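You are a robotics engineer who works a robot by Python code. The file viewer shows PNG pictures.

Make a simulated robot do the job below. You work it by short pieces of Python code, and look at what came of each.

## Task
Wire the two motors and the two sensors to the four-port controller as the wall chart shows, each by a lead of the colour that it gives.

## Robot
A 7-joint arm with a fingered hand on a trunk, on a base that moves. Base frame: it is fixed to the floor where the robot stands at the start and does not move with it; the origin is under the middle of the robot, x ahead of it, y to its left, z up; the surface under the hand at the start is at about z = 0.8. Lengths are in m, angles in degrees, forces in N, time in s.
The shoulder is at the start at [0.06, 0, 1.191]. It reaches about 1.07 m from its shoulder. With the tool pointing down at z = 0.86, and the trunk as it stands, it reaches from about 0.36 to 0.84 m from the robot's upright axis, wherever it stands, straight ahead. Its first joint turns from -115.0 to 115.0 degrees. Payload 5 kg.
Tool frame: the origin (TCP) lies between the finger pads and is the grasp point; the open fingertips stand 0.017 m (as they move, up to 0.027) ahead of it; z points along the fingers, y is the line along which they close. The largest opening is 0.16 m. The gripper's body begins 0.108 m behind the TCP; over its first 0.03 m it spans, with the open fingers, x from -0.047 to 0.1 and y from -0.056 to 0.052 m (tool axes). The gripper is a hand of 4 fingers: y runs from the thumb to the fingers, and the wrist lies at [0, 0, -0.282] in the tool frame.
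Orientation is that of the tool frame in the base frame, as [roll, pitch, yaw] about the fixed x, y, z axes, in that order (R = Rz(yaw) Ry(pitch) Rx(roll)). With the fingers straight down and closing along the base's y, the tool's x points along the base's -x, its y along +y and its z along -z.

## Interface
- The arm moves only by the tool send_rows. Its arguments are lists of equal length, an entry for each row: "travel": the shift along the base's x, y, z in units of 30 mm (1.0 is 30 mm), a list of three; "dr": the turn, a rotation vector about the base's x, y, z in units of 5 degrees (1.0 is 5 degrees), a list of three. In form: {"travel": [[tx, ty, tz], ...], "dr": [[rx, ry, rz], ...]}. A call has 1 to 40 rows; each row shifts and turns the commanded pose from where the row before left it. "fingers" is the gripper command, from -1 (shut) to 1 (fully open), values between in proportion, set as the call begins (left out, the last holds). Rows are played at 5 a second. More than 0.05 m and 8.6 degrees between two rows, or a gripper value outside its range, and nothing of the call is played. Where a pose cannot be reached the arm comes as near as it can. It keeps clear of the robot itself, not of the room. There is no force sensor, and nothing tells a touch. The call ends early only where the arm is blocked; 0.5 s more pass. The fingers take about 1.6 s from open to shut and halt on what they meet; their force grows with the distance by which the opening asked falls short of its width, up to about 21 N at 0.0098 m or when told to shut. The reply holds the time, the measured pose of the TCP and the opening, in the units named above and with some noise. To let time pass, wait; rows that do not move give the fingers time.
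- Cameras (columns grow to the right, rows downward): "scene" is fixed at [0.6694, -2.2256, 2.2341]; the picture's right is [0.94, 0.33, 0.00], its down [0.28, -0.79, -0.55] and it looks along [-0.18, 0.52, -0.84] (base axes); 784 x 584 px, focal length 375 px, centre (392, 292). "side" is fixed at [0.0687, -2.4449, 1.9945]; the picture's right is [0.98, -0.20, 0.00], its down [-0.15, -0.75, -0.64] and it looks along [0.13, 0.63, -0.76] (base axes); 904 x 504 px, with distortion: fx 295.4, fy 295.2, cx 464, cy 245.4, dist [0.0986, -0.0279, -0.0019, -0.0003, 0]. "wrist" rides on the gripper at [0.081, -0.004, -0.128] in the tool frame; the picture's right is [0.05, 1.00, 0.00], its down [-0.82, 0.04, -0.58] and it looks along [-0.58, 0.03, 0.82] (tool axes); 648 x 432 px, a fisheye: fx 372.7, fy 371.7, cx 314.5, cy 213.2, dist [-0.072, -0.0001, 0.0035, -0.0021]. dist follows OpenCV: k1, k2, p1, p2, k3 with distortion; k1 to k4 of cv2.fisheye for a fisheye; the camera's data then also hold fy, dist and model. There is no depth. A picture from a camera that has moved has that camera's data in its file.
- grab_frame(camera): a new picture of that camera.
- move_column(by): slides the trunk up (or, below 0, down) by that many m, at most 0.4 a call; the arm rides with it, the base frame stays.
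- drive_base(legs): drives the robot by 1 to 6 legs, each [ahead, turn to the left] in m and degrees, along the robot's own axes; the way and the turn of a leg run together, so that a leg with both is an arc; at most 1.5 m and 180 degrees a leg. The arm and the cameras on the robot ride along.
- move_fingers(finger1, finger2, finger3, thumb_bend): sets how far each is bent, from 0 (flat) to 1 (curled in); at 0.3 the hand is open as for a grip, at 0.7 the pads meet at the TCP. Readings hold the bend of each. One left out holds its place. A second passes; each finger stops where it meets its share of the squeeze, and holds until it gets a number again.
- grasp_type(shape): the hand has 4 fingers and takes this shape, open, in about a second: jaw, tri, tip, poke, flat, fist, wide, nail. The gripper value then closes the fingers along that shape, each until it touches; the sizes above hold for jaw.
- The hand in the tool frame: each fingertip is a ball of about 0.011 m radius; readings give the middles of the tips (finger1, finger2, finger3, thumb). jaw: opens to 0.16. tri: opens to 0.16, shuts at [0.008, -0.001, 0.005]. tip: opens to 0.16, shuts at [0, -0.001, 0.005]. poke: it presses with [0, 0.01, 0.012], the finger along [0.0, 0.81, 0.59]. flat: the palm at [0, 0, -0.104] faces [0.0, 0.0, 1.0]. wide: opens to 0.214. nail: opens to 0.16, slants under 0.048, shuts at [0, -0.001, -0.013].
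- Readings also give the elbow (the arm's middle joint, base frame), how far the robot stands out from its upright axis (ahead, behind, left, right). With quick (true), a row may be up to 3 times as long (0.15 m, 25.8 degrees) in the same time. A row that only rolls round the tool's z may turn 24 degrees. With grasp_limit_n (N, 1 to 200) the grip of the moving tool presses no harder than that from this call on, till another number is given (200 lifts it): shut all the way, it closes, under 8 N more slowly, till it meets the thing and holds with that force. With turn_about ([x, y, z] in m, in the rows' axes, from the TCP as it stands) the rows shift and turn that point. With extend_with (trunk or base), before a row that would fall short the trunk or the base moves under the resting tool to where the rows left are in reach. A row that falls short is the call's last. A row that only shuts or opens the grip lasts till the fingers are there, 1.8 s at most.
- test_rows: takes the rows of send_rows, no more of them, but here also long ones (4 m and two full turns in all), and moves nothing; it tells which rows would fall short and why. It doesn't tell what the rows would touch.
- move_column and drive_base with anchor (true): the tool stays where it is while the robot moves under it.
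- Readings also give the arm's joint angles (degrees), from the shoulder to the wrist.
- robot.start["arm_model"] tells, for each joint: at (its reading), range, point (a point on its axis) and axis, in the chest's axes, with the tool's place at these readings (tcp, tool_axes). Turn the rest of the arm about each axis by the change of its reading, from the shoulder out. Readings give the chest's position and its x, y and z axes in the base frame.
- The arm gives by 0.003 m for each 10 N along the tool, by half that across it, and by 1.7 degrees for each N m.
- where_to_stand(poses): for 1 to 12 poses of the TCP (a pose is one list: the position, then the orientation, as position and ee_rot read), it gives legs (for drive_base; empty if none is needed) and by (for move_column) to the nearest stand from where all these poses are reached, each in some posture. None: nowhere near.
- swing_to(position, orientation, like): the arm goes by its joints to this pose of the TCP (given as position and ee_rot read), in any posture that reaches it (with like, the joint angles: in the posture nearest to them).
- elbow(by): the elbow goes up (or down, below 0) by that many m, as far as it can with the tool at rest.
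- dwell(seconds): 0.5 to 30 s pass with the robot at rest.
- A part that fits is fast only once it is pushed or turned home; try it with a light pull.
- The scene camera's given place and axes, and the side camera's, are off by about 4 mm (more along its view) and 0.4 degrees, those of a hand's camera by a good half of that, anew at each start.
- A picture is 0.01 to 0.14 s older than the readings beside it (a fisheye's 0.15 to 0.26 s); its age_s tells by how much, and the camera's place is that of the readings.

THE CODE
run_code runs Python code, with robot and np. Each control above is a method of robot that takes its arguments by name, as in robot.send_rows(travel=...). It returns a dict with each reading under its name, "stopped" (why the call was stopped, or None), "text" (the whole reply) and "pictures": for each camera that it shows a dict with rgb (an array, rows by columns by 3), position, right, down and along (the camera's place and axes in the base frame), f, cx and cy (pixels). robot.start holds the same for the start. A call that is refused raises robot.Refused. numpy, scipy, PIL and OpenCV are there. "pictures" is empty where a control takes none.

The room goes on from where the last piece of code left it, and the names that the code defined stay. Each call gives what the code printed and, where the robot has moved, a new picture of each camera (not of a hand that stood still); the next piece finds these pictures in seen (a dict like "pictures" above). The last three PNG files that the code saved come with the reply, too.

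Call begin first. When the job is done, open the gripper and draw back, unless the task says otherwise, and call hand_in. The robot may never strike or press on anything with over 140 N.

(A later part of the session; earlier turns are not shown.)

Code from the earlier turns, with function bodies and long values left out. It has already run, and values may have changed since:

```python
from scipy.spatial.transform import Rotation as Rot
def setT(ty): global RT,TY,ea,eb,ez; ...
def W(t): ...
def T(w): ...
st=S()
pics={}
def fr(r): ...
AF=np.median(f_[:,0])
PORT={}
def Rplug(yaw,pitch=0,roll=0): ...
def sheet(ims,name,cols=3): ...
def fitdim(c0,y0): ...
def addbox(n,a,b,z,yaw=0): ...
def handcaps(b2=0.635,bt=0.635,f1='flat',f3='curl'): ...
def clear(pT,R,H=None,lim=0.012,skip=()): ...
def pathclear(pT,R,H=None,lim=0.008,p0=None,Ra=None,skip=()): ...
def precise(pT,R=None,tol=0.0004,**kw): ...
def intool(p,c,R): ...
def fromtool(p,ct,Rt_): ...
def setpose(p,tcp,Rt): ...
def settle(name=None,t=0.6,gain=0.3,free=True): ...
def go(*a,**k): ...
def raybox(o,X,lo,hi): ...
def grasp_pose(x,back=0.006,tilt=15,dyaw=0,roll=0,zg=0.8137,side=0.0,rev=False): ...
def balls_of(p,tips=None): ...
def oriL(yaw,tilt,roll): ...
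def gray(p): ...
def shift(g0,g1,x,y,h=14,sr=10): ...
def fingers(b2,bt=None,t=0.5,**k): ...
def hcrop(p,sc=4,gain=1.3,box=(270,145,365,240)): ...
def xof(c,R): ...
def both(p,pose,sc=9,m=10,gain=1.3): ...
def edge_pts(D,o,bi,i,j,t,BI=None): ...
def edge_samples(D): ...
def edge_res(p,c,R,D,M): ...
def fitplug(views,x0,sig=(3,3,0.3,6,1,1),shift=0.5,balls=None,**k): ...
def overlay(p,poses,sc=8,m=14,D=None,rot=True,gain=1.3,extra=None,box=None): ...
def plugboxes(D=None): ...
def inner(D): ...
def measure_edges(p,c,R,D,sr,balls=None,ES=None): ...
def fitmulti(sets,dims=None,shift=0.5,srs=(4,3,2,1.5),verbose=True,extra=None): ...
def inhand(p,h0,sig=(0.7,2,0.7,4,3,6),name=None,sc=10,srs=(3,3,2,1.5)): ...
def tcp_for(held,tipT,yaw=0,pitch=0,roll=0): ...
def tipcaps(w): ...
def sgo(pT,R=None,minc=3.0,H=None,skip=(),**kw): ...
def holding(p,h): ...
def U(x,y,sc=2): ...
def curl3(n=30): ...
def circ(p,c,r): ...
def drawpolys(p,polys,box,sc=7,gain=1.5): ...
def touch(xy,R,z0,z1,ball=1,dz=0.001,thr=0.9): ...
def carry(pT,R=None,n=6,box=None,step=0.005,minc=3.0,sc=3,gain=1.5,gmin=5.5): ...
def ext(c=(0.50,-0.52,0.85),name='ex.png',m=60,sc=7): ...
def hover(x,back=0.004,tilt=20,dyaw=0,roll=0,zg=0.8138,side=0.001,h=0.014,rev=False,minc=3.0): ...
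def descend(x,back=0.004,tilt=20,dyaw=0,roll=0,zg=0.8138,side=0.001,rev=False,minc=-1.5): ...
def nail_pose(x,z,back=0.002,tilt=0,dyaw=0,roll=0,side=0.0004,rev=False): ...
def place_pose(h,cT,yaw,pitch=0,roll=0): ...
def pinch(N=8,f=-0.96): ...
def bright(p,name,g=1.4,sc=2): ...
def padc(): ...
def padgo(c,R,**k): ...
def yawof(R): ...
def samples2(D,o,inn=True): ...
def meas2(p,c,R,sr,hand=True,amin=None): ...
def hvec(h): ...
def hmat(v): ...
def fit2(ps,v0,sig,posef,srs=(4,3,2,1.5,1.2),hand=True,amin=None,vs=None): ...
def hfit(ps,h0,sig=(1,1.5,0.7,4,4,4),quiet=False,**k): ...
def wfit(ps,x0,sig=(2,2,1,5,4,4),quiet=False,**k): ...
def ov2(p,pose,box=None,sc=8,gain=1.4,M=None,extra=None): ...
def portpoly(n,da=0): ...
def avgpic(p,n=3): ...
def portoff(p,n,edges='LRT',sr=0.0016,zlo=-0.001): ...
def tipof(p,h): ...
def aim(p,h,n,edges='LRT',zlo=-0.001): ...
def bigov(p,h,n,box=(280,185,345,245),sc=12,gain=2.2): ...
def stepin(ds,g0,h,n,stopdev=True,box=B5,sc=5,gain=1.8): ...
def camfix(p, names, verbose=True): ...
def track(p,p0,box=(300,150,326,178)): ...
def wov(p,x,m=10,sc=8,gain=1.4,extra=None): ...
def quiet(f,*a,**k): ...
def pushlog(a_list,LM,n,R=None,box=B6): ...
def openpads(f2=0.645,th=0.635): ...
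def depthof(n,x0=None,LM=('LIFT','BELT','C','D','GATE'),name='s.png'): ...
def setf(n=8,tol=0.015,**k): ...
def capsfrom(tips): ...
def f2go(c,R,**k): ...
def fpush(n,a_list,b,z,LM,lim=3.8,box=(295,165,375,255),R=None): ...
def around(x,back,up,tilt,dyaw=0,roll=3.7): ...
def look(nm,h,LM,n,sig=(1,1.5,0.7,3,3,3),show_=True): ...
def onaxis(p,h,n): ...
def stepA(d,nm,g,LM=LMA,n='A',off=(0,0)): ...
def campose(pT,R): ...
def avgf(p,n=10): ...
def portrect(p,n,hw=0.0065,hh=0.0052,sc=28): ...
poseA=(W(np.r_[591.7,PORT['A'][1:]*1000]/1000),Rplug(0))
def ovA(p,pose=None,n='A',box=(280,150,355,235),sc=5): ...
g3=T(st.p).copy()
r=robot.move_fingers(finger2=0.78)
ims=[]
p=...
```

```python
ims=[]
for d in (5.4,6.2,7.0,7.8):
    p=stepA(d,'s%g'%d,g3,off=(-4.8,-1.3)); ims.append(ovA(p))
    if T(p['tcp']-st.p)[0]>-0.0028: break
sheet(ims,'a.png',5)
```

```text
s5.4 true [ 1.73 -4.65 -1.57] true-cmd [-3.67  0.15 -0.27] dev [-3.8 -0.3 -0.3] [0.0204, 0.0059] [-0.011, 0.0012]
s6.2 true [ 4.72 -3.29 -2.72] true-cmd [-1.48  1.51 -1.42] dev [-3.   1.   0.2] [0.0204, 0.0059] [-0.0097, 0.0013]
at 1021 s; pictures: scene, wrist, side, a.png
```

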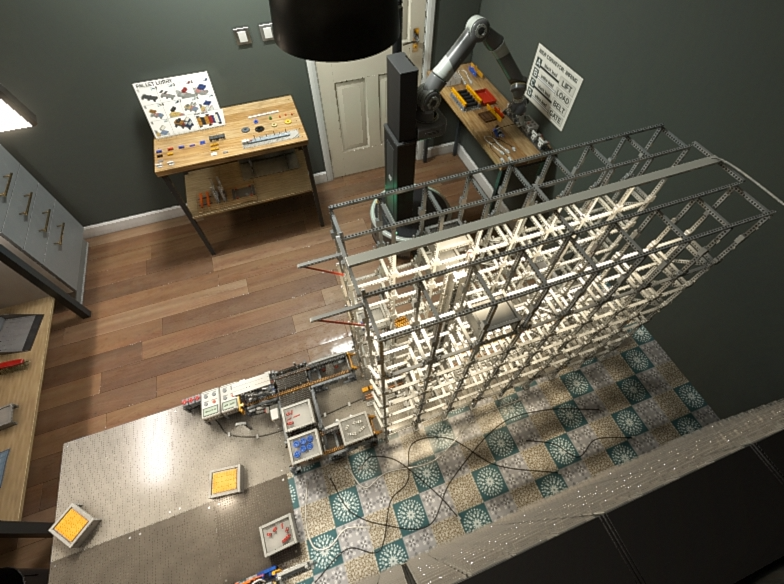

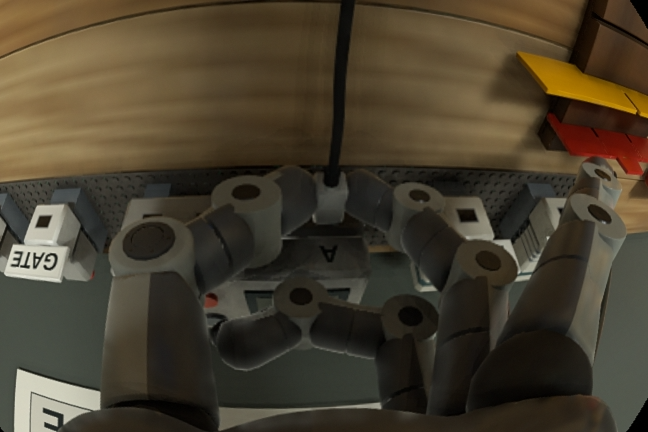

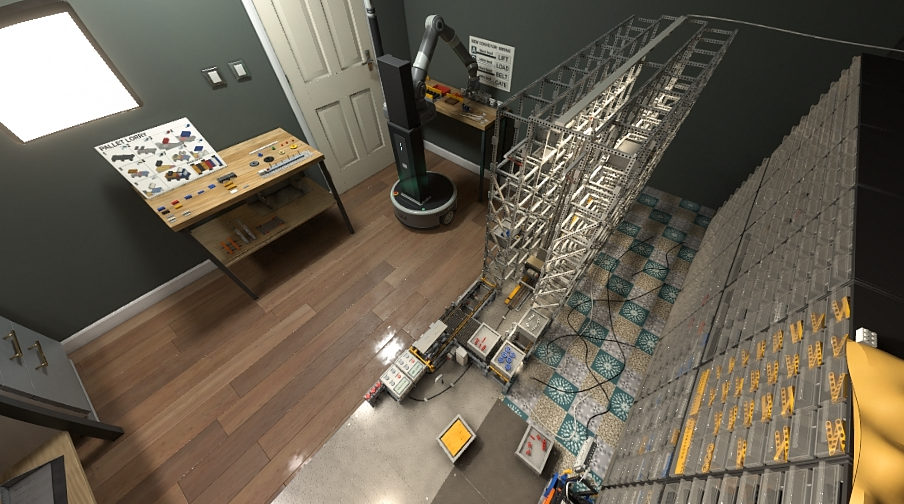

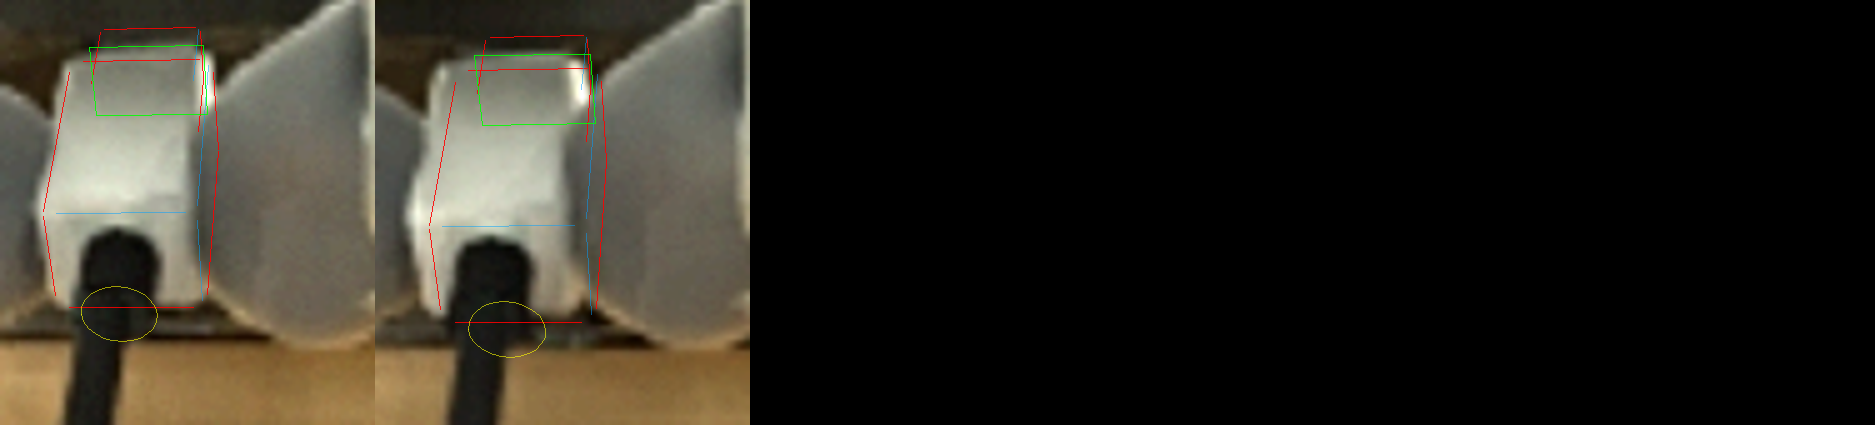

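```python
ims=[]; LMA=('LIFT','GATE')
for d in (3.5,2.0,1.0,0.0,-0.8,-1.6,-2.4,-3.2):
    p=stepA(d,'u%g'%d,g3,off=(-4.8,-1.3),LM=LMA); ims.append(ovA(p))
sheet(ims,'a.png',4)
```

```text
u3.5 true [ 1.93 -5.   -1.34] true-cmd [-1.57 -0.2  -0.04] dev [-0.7 -0.1 -0. ] [0.0204, 0.0059] [-0.0097, 0.0013]
u2 true [ 1.09 -4.93 -1.22] true-cmd [-0.91 -0.13  0.08] dev [-0.6 -0.2  0.1] [0.0204, 0.0059] [-0.0099, 0.0012]
u1 true [ 0.28 -5.04 -0.87] true-cmd [-0.72 -0.24  0.43] dev [-0.4  0.3  0.6] [0.0204, 0.0059] [-0.0096, 0.0008]
u0 true [ 0.2  -5.04 -0.89] true-cmd [ 0.2  -0.24  0.41] dev [0.6 0.3 0.5] [0.0204, 0.0059] [-0.0096, 0.0008]
u-0.8 true [-0.73 -4.97 -1.18] true-cmd [ 0.07 -0.17  0.12] dev [ 0.4  0.1 -0.4] [0.0204, 0.0059] [-0.0096, 0.0008]
u-1.6 true [-3.2  -4.93 -0.85] true-cmd [-1.6  -0.13  0.45] dev [-1.4  0.1  0.3] [0.0204, 0.0046] [-0.0096, 0.0008]
u-2.4 true [-3.25 -5.28 -1.02] true-cmd [-0.85 -0.48  0.28] dev [-0.6 -0.2  0.1] [0.0208, 0.0064] [-0.0096, 0.0008]
u-3.2 true [-4.07 -5.3  -1.28] true-cmd [-0.87 -0.5   0.02] dev [-0.3  0.3 -0.2] [0.0208, 0.0064] [-0.0096, 0.0008]
at 1029 s; pictures: scene, wrist, side, a.png
```

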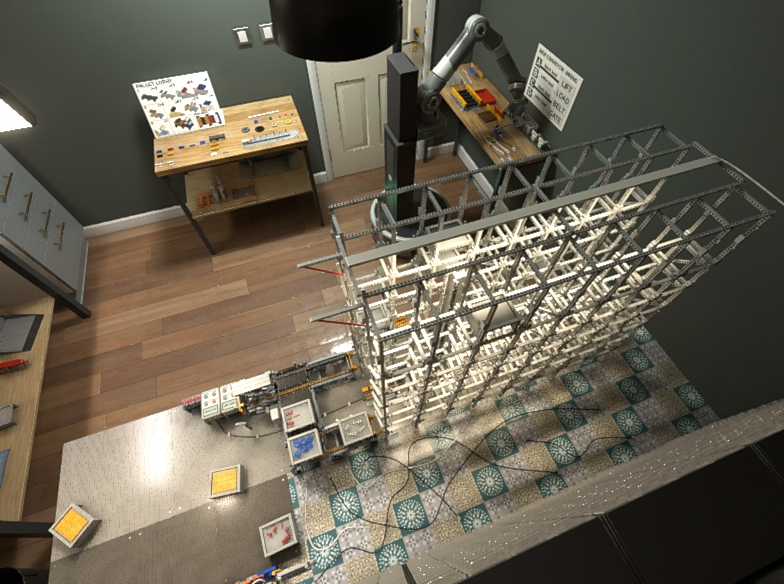

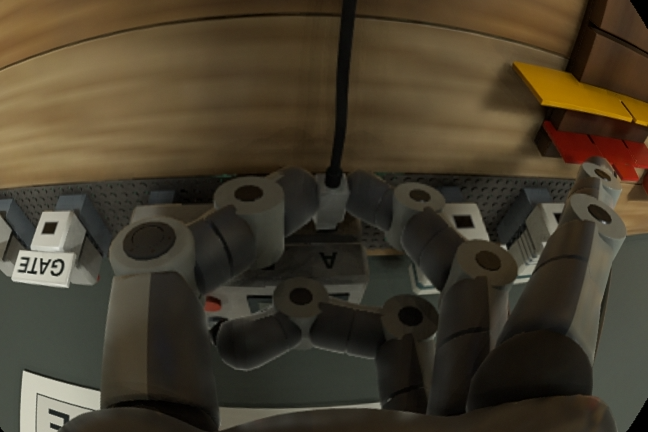

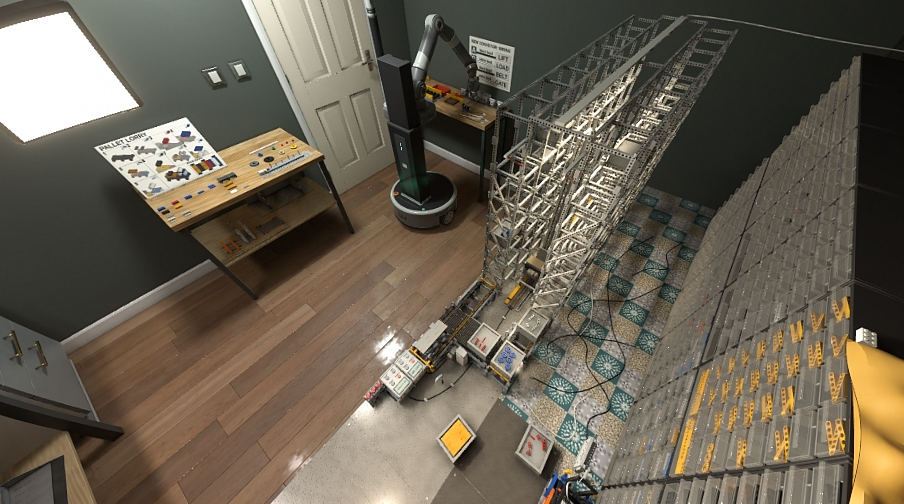

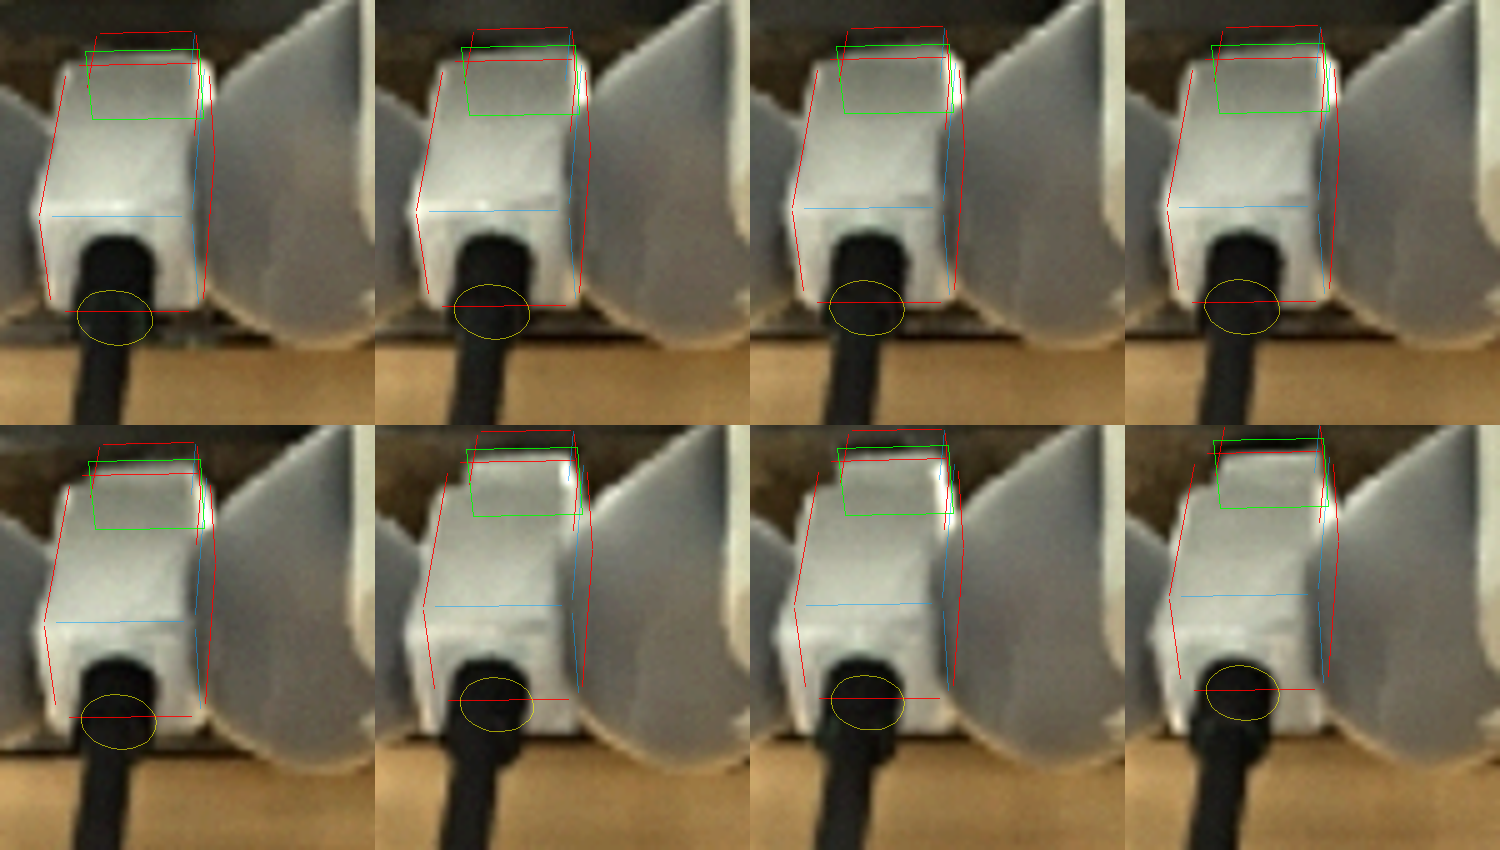

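```python
ims=[]
for d in (-2.2,-1.4,-0.6,0.2,1.0,1.8,2.6,3.4):
    p=stepA(d,'y%g'%d,g3,off=(-5.2,-1.0),LM=LMA); ims.append(ovA(p,box=(285,150,360,245)))
sheet(ims,'a.png',4)
```

```text
y-2.2 true [-3.3  -5.34 -1.04] true-cmd [-1.1  -0.14 -0.04] dev [-0.3 -0.6 -0. ] [0.0212, 0.0062] [-0.0096, 0.0008]
y-1.4 true [-2.9  -5.75 -0.61] true-cmd [-1.5  -0.55  0.39] dev [-0.8 -0.8  0.7] [0.0212, 0.0062] [-0.0096, 0.0008]
y-0.6 true [-2.2  -5.7  -0.92] true-cmd [-1.6  -0.5   0.08] dev [-1.8  0.   0.2] [0.0212, 0.0062] [-0.0096, 0.0008]
y0.2 true [-1.6  -5.69 -1.1 ] true-cmd [-1.8  -0.49 -0.1 ] dev [-2.1  0.1  0. ] [0.0212, 0.0062] [-0.0096, 0.0008]
y1 true [-0.77 -5.34 -0.99] true-cmd [-1.77 -0.14  0.01] dev [-1.3  0.5  0.5] [0.0212, 0.0062] [-0.0096, 0.0008]
y1.8 true [-0.25 -5.47 -1.56] true-cmd [-2.05 -0.27 -0.56] dev [-2.   0.5 -0.1] [0.0212, 0.0062] [-0.0096, 0.0008]
y2.6 true [-0.04 -5.02 -1.26] true-cmd [-2.64  0.18 -0.26] dev [-2.6  0.8  0.2] [0.0206, 0.0046] [-0.0096, 0.0008]
y3.4 true [ 1.71 -3.87 -2.31] true-cmd [-1.69  1.33 -1.31] dev [-3.4  0.8  0.2] [0.0206, 0.0046] [-0.0096, 0.0008]
at 1037 s; pictures: scene, wrist, side, a.png
```

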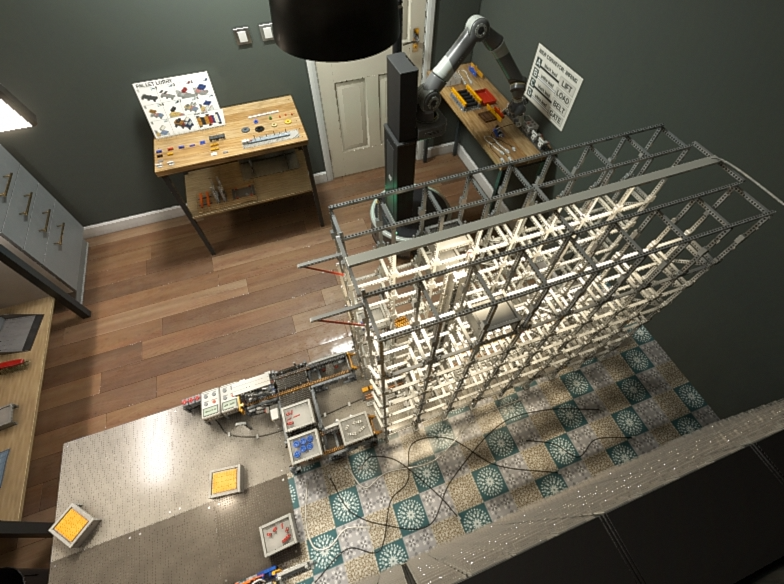

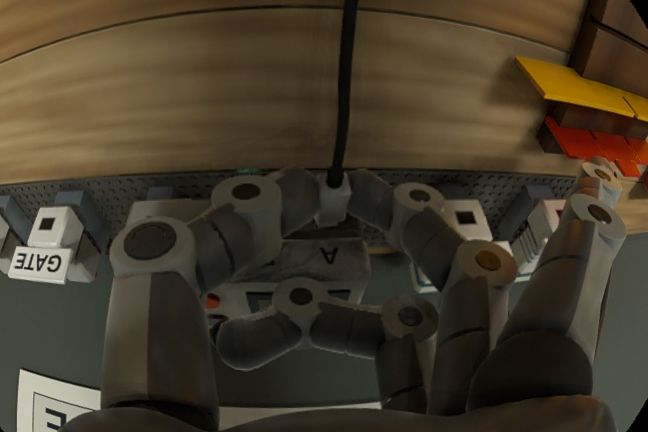

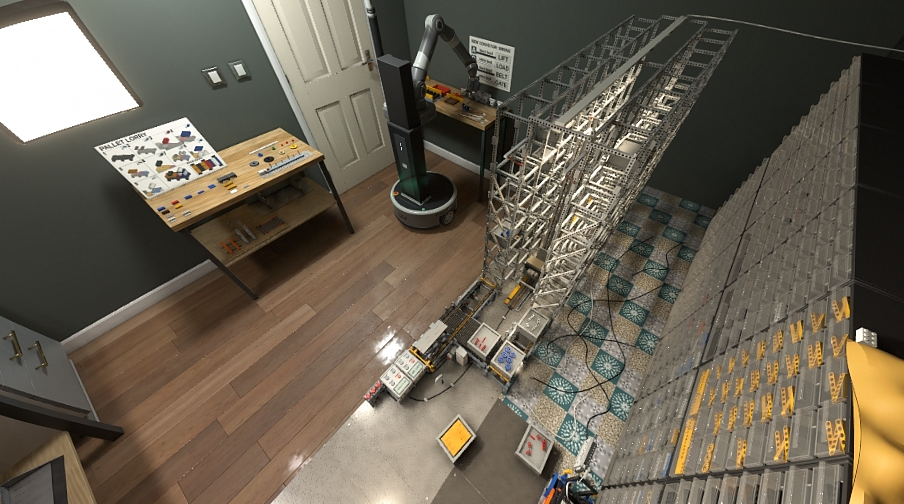

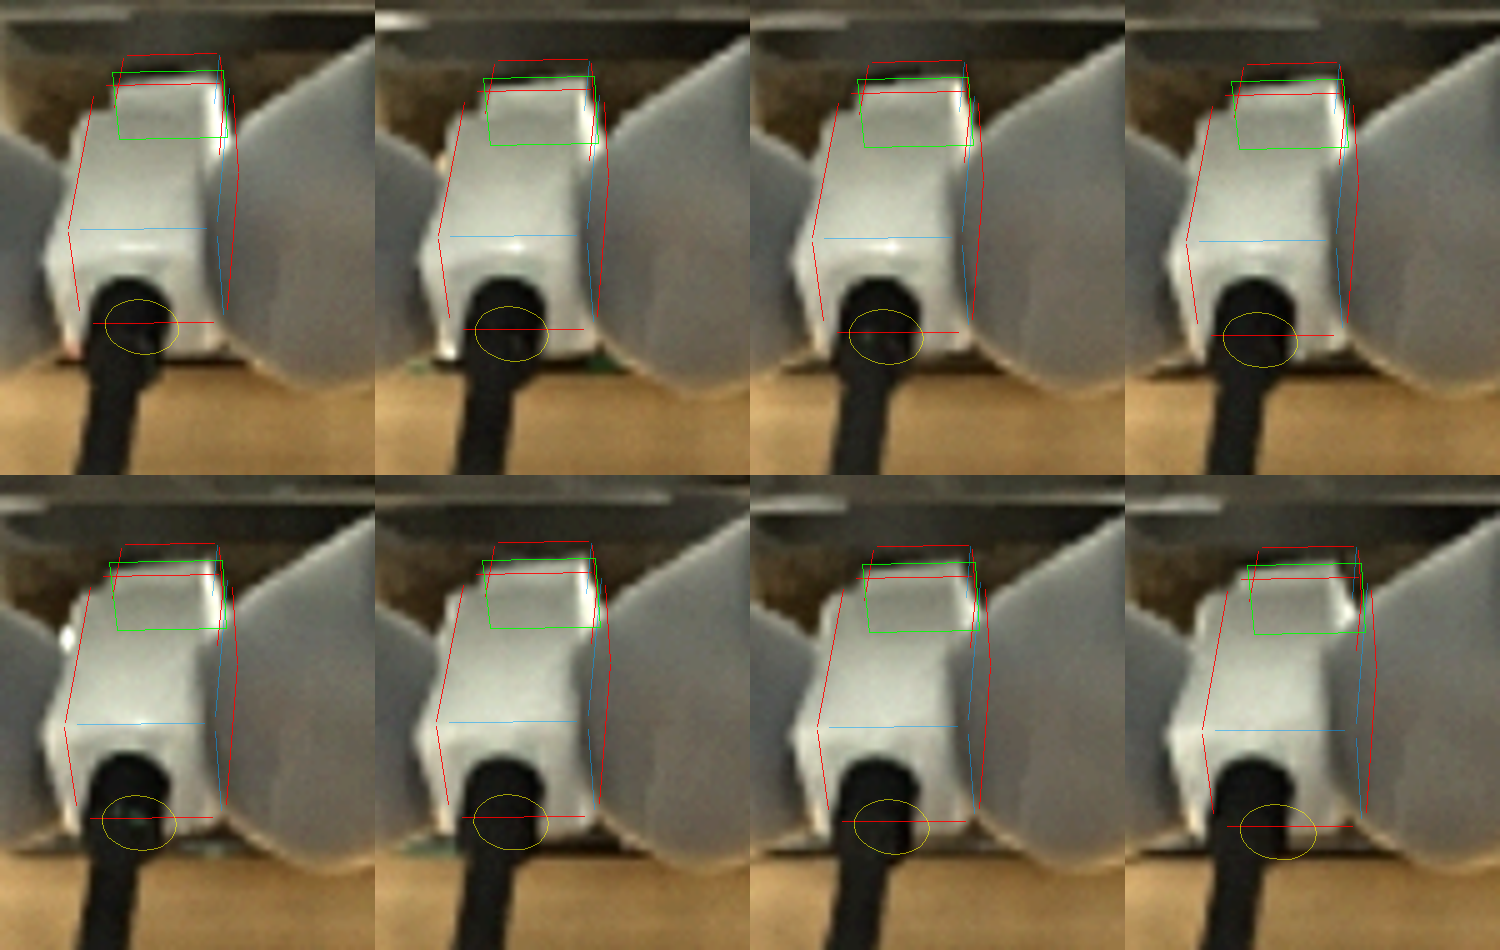

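```python
for ks in (['u-2.4','u-3.2','y-2.2','y-1.4'],['y-0.6','y0.2','y1'],['y1.8','y2.6'],['u2','u1','u0']):
    ps=[pics[k] for k in ks]
    for p in ps:
        if 'rgb0' not in p: p['rgb0']=p['rgb'].copy(); p['rgb']=np.clip(p['rgb0']*2.0,0,255).astype(np.uint8)
    p=ps[-1]; dep=(T(p['tcp'])-g3)[0]*1000-1.0
    h0=intool(p,W(np.r_[0.5917+dep/1000,PORT['A'][1]+0.0008,PORT['A'][2]]),Rplug(-2))
    h=hfit(ps,h0,sig=(1,1.5,0.7,4,4,4),amin=AF-0.001)
    x=xof(*fromtool(p,*h)); print(ks,np.round(x,1),'tip',np.round((tipof(p,h)-PORT['A'])*1000,2))
    if ks[0]=='u-2.4': hA=h; im1=[hcrop(p,10,1.2,(295,160,360,240)),ov2(p,fromtool(p,*h),box=(295,160,360,240),sc=10,gain=1.2,M=fit2.Ms[-1],extra=[portpoly('A')])]
sheet(im1,'a.png',2)
```

```text
hand xyz,pitch,yaw,roll [ -4.41   6.99   4.63 -19.48  -0.54  -4.17] sd [0.44 0.1  0.58 1.05 0.35 2.07] n 84 med 0.19
['u-2.4', 'u-3.2', 'y-2.2', 'y-1.4'] [ 588.  -369.6  837.1   -0.5   -1.5   -0.5] tip [0.64 0.07 0.12]
hand xyz,pitch,yaw,roll [ -4.34   7.21   4.11 -18.95  -0.47  -9.31] sd [0.46 0.1  0.59 0.98 0.37 2.34] n 66 med 0.12
['y-0.6', 'y0.2', 'y1'] [ 589.9 -369.   837.3   -0.4   -1.    -5.6] tip [2.55 0.69 0.39]
hand xyz,pitch,yaw,roll [ -5.12   7.25   4.15 -13.06  -0.7   -7.04] sd [0.47 0.1  0.59 1.13 0.44 2.45] n 39 med 0.13
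['y1.8', 'y2.6'] [ 591.3 -368.6  837.2   -1.     4.8   -3.2] tip [3.95 0.87 2.25]
hand xyz,pitch,yaw,roll [ -4.84   6.08   4.1  -15.03  -0.5   -8.73] sd [0.45 0.11 0.59 0.94 0.47 2.83] n 70 med 0.18
['u2', 'u1', 'u0'] [ 591.3 -369.8  837.5   -0.8    3.1   -4.9] tip [ 3.98 -0.29  1.98]
at 1037 s; pictures: a.png
```

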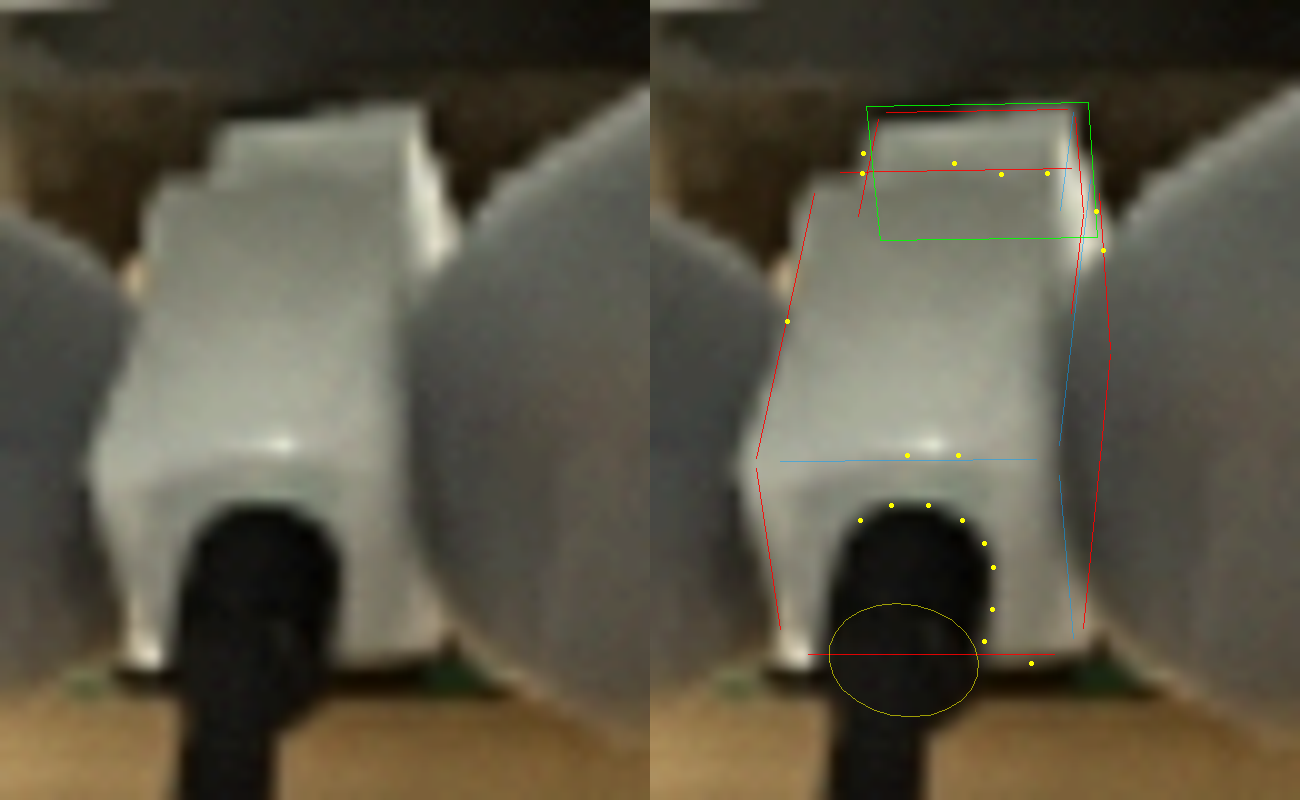

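```python
def rotabout(cT,rv,shift=(0,0,0),astep=1.5):
    Rw=RT@Rot.from_rotvec(rv,degrees=True).as_matrix()@RT.T; c=W(cT)
    p1=c+Rw@(st.p-c); return go(T(p1)+np.array(shift)/1000,Rw@st.R,step=0.001,astep=astep)
go(g3+[0.0005,-0.0055,-0.001],step=0.001)
cA=np.r_[0.590,PORT['A'][1:]]
print(clear(T(st.p),RT@Rot.from_rotvec([6.5,0,0],degrees=True).as_matrix()@RT.T@st.R,capsfrom(st.last['fingertips'])))
rotabout(cA,[6.5,0,0])
g4=T(st.p).copy()
p=stepA(0,'z0',g4,LM=LMA); p=avgpic(p,3)
def big(p,box=(295,160,360,240),sc=10,pose=None,n='A'):
    x0,y0,x1,y1=box; g=200/np.percentile(p['rgb'][y0:y1,x0:x1],97)
    return ov2(p,pose or poseA,box=box,sc=sc,gain=g,extra=[portpoly(n)])
sheet([big(p)],'a.png',1)
```

```text
{'f2/ctrl': 7.6, 'f3/ctrl': 6.5, 'th/ctrl': 7.3}
z0 true [-1.2   0.23  0.74] true-cmd [-1.2   0.23  0.74] dev [-2.1 -0.2  0.5] [0.0209, 0.0063] [-0.0096, 0.0008]
at 1040 s; pictures: scene, wrist, side, a.png
```

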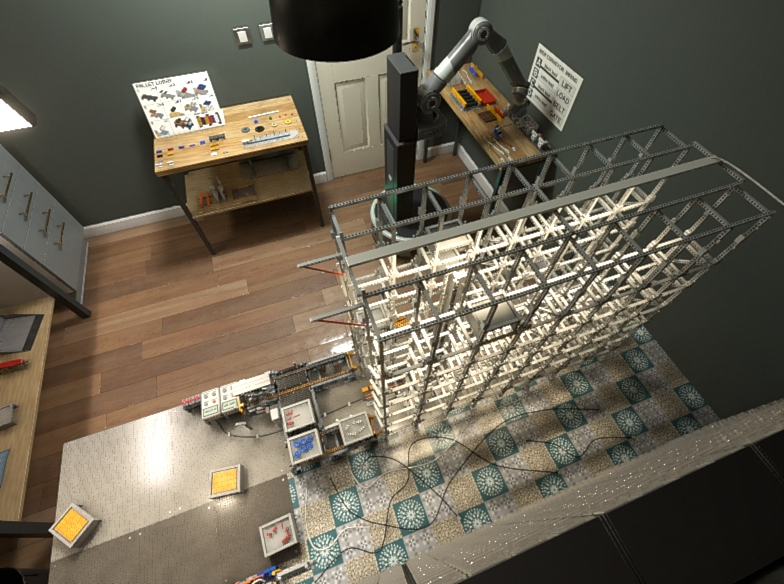

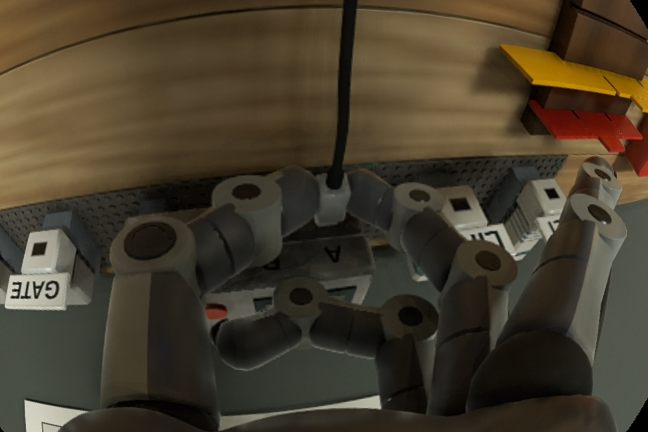

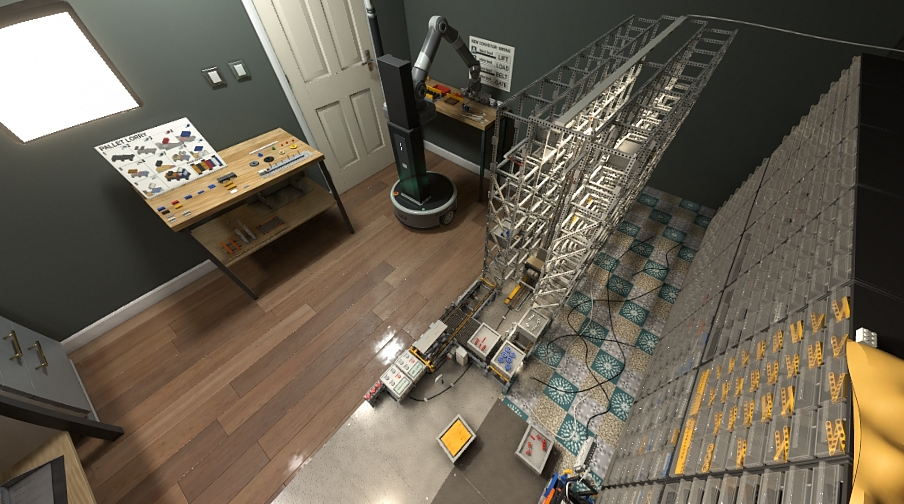

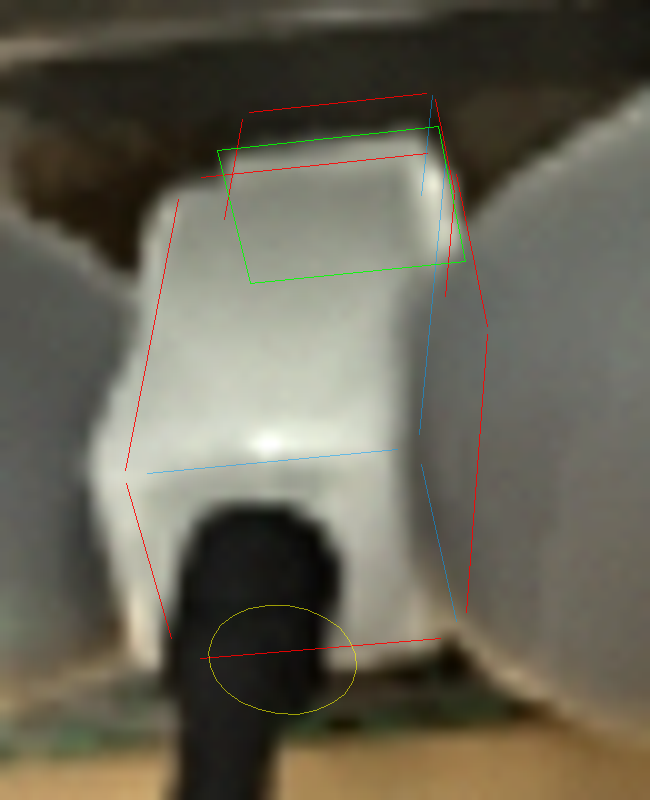

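```python
ims=[]; LMA=('LIFT','GATE','BELT')
for d in (0,1.0,2.0,3.0,4.0):
    p=stepA(d,'za%g'%d,g4,off=(-1.4,-0.2),LM=LMA); ims.append(ovA(p,box=(290,155,365,245)))
sheet(ims,'a.png',5)
```

```text
za0 true [-1.14 -0.78  0.37] true-cmd [-1.14  0.62  0.57] dev [-1.2  1.8  0.8] [0.0209, 0.0063] [-0.0093, 0.0011]
za1 true [-0.99 -0.63  0.21] true-cmd [-1.99  0.77  0.41] dev [-2.   1.9  0.6] [0.0209, 0.0063] [-0.01, 0.001]
za2 true [-0.51 -0.69 -0.04] true-cmd [-2.51  0.71  0.16] dev [-2.7  1.9  0.5] [0.0209, 0.0063] [-0.01, 0.001]
za3 true [-0.01 -0.83 -0.32] true-cmd [-3.01  0.57 -0.12] dev [-3.3  1.2  0.1] [0.0209, 0.0063] [-0.0088, 0.001]
za4 true [ 0.86 -1.09 -0.54] true-cmd [-3.14  0.31 -0.34] dev [-3.6  0.5 -0.5] [0.0209, 0.0063] [-0.0093, 0.001]
at 1045 s; pictures: scene, wrist, side, a.png
```

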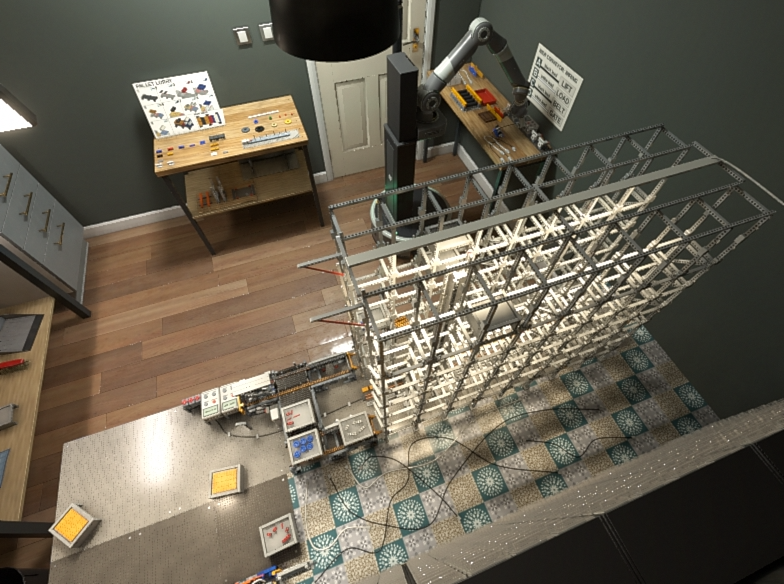

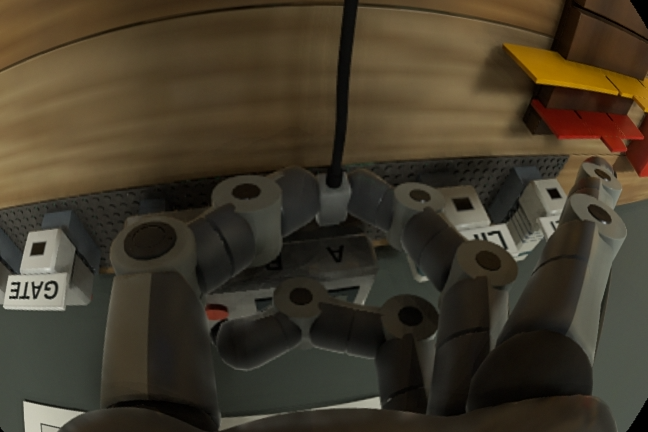

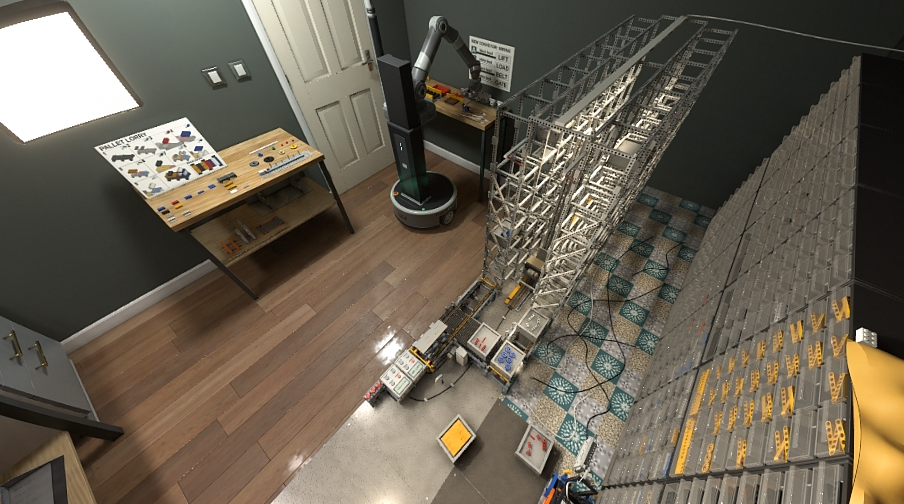

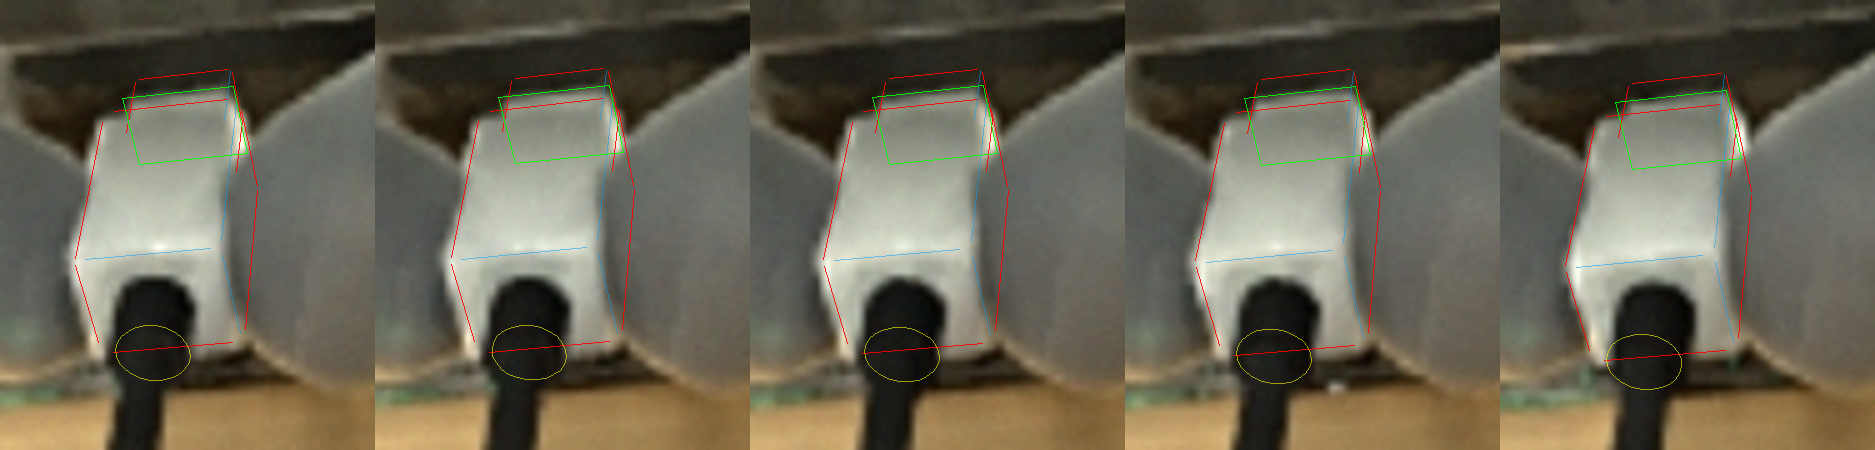

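```python
ims=[]
for d in (4.7,5.4,6.1):
    p=stepA(d,'za%g'%d,g4,off=(-1.1,-0.2),LM=LMA); ims.append(ovA(p,box=(290,155,365,245)))
sheet(ims,'a.png',5)
```

```text
za4.7 true [ 1.68 -0.54 -0.71] true-cmd [-3.02  0.56 -0.51] dev [-3.3  1.4 -0.5] [0.0209, 0.0063] [-0.0092, 0.0005]
za5.4 true [ 1.22 -0.62 -0.49] true-cmd [-4.18  0.48 -0.29] dev [-3.9  1.4 -0.5] [0.0209, 0.0063] [-0.0079, 0.0]
za6.1 true [ 1.51 -0.76 -0.22] true-cmd [-4.59  0.34 -0.02] dev [-4.3  1.2 -0.2] [0.0209, 0.0063] [-0.0096, 0.0001]
at 1048 s; pictures: scene, wrist, side, a.png
```

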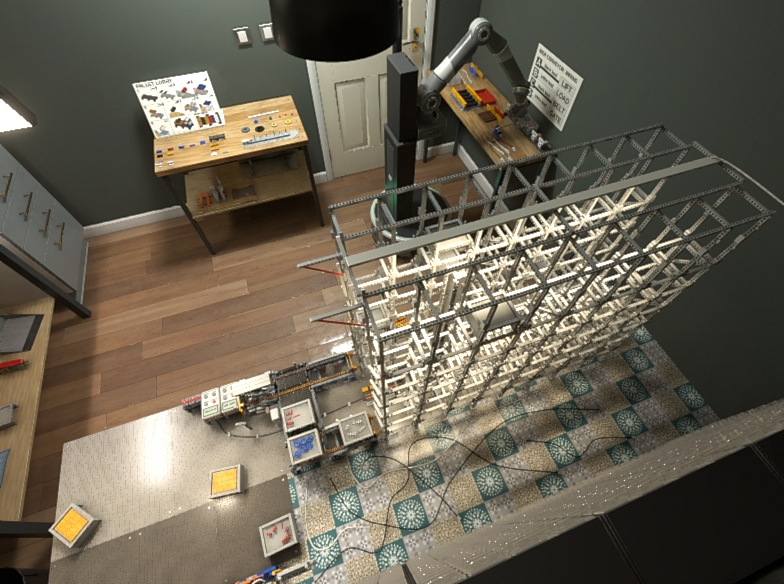

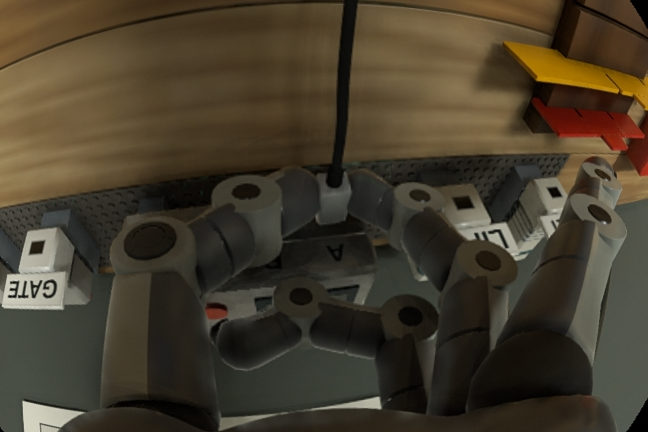

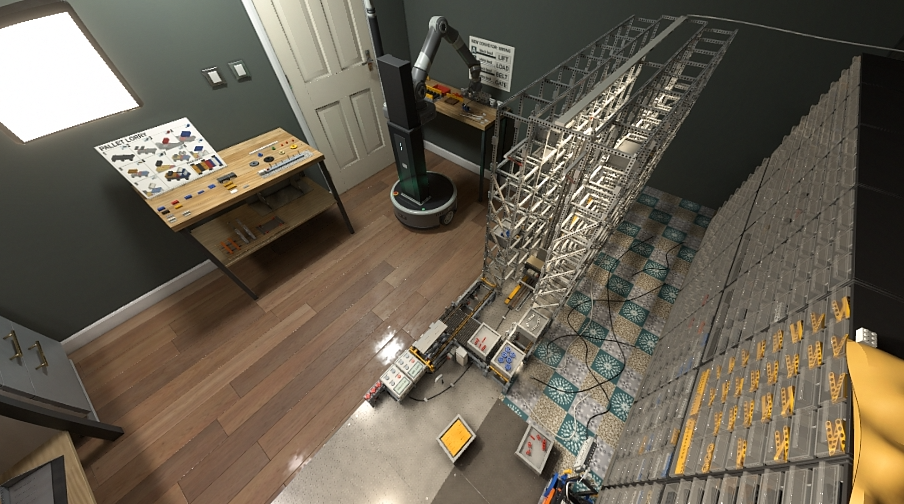

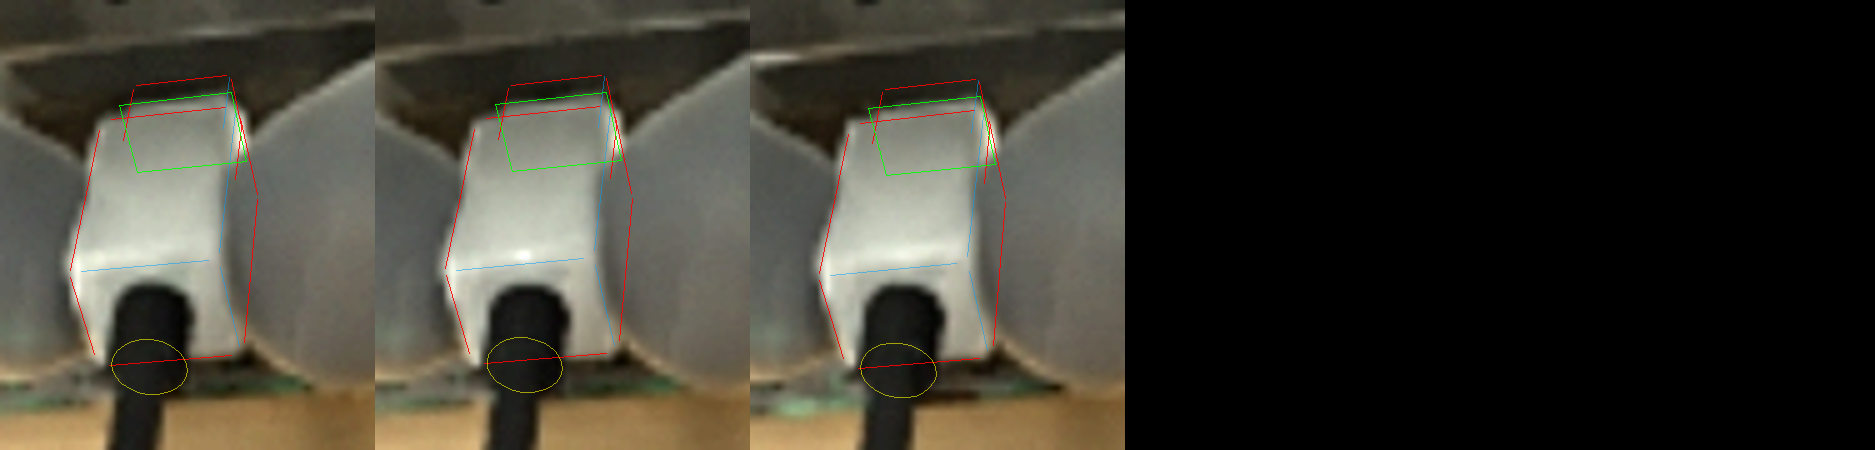

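```python
ims=[]
for d in (6.9,7.7):
    p=stepA(d,'za%g'%d,g4,off=(-0.8,-0.2),LM=LMA); ims.append(ovA(p,box=(290,155,365,245)))
    if p['dev'][0]>-3.8: break
sheet(ims,'a.png',5)
```

```text
za6.9 true [ 2.3  -0.68  0.24] true-cmd [-4.6   0.12  0.44] dev [-4.1  0.6  1. ] [0.0209, 0.0063] [-0.0096, 0.0001]
za7.7 true [ 3.24 -0.58 -0.9 ] true-cmd [-4.46  0.22 -0.7 ] dev [-3.8  1.  -1.1] [0.0209, 0.0063] [-0.0096, 0.0001]
at 1049 s; pictures: scene, wrist, side, a.png
```

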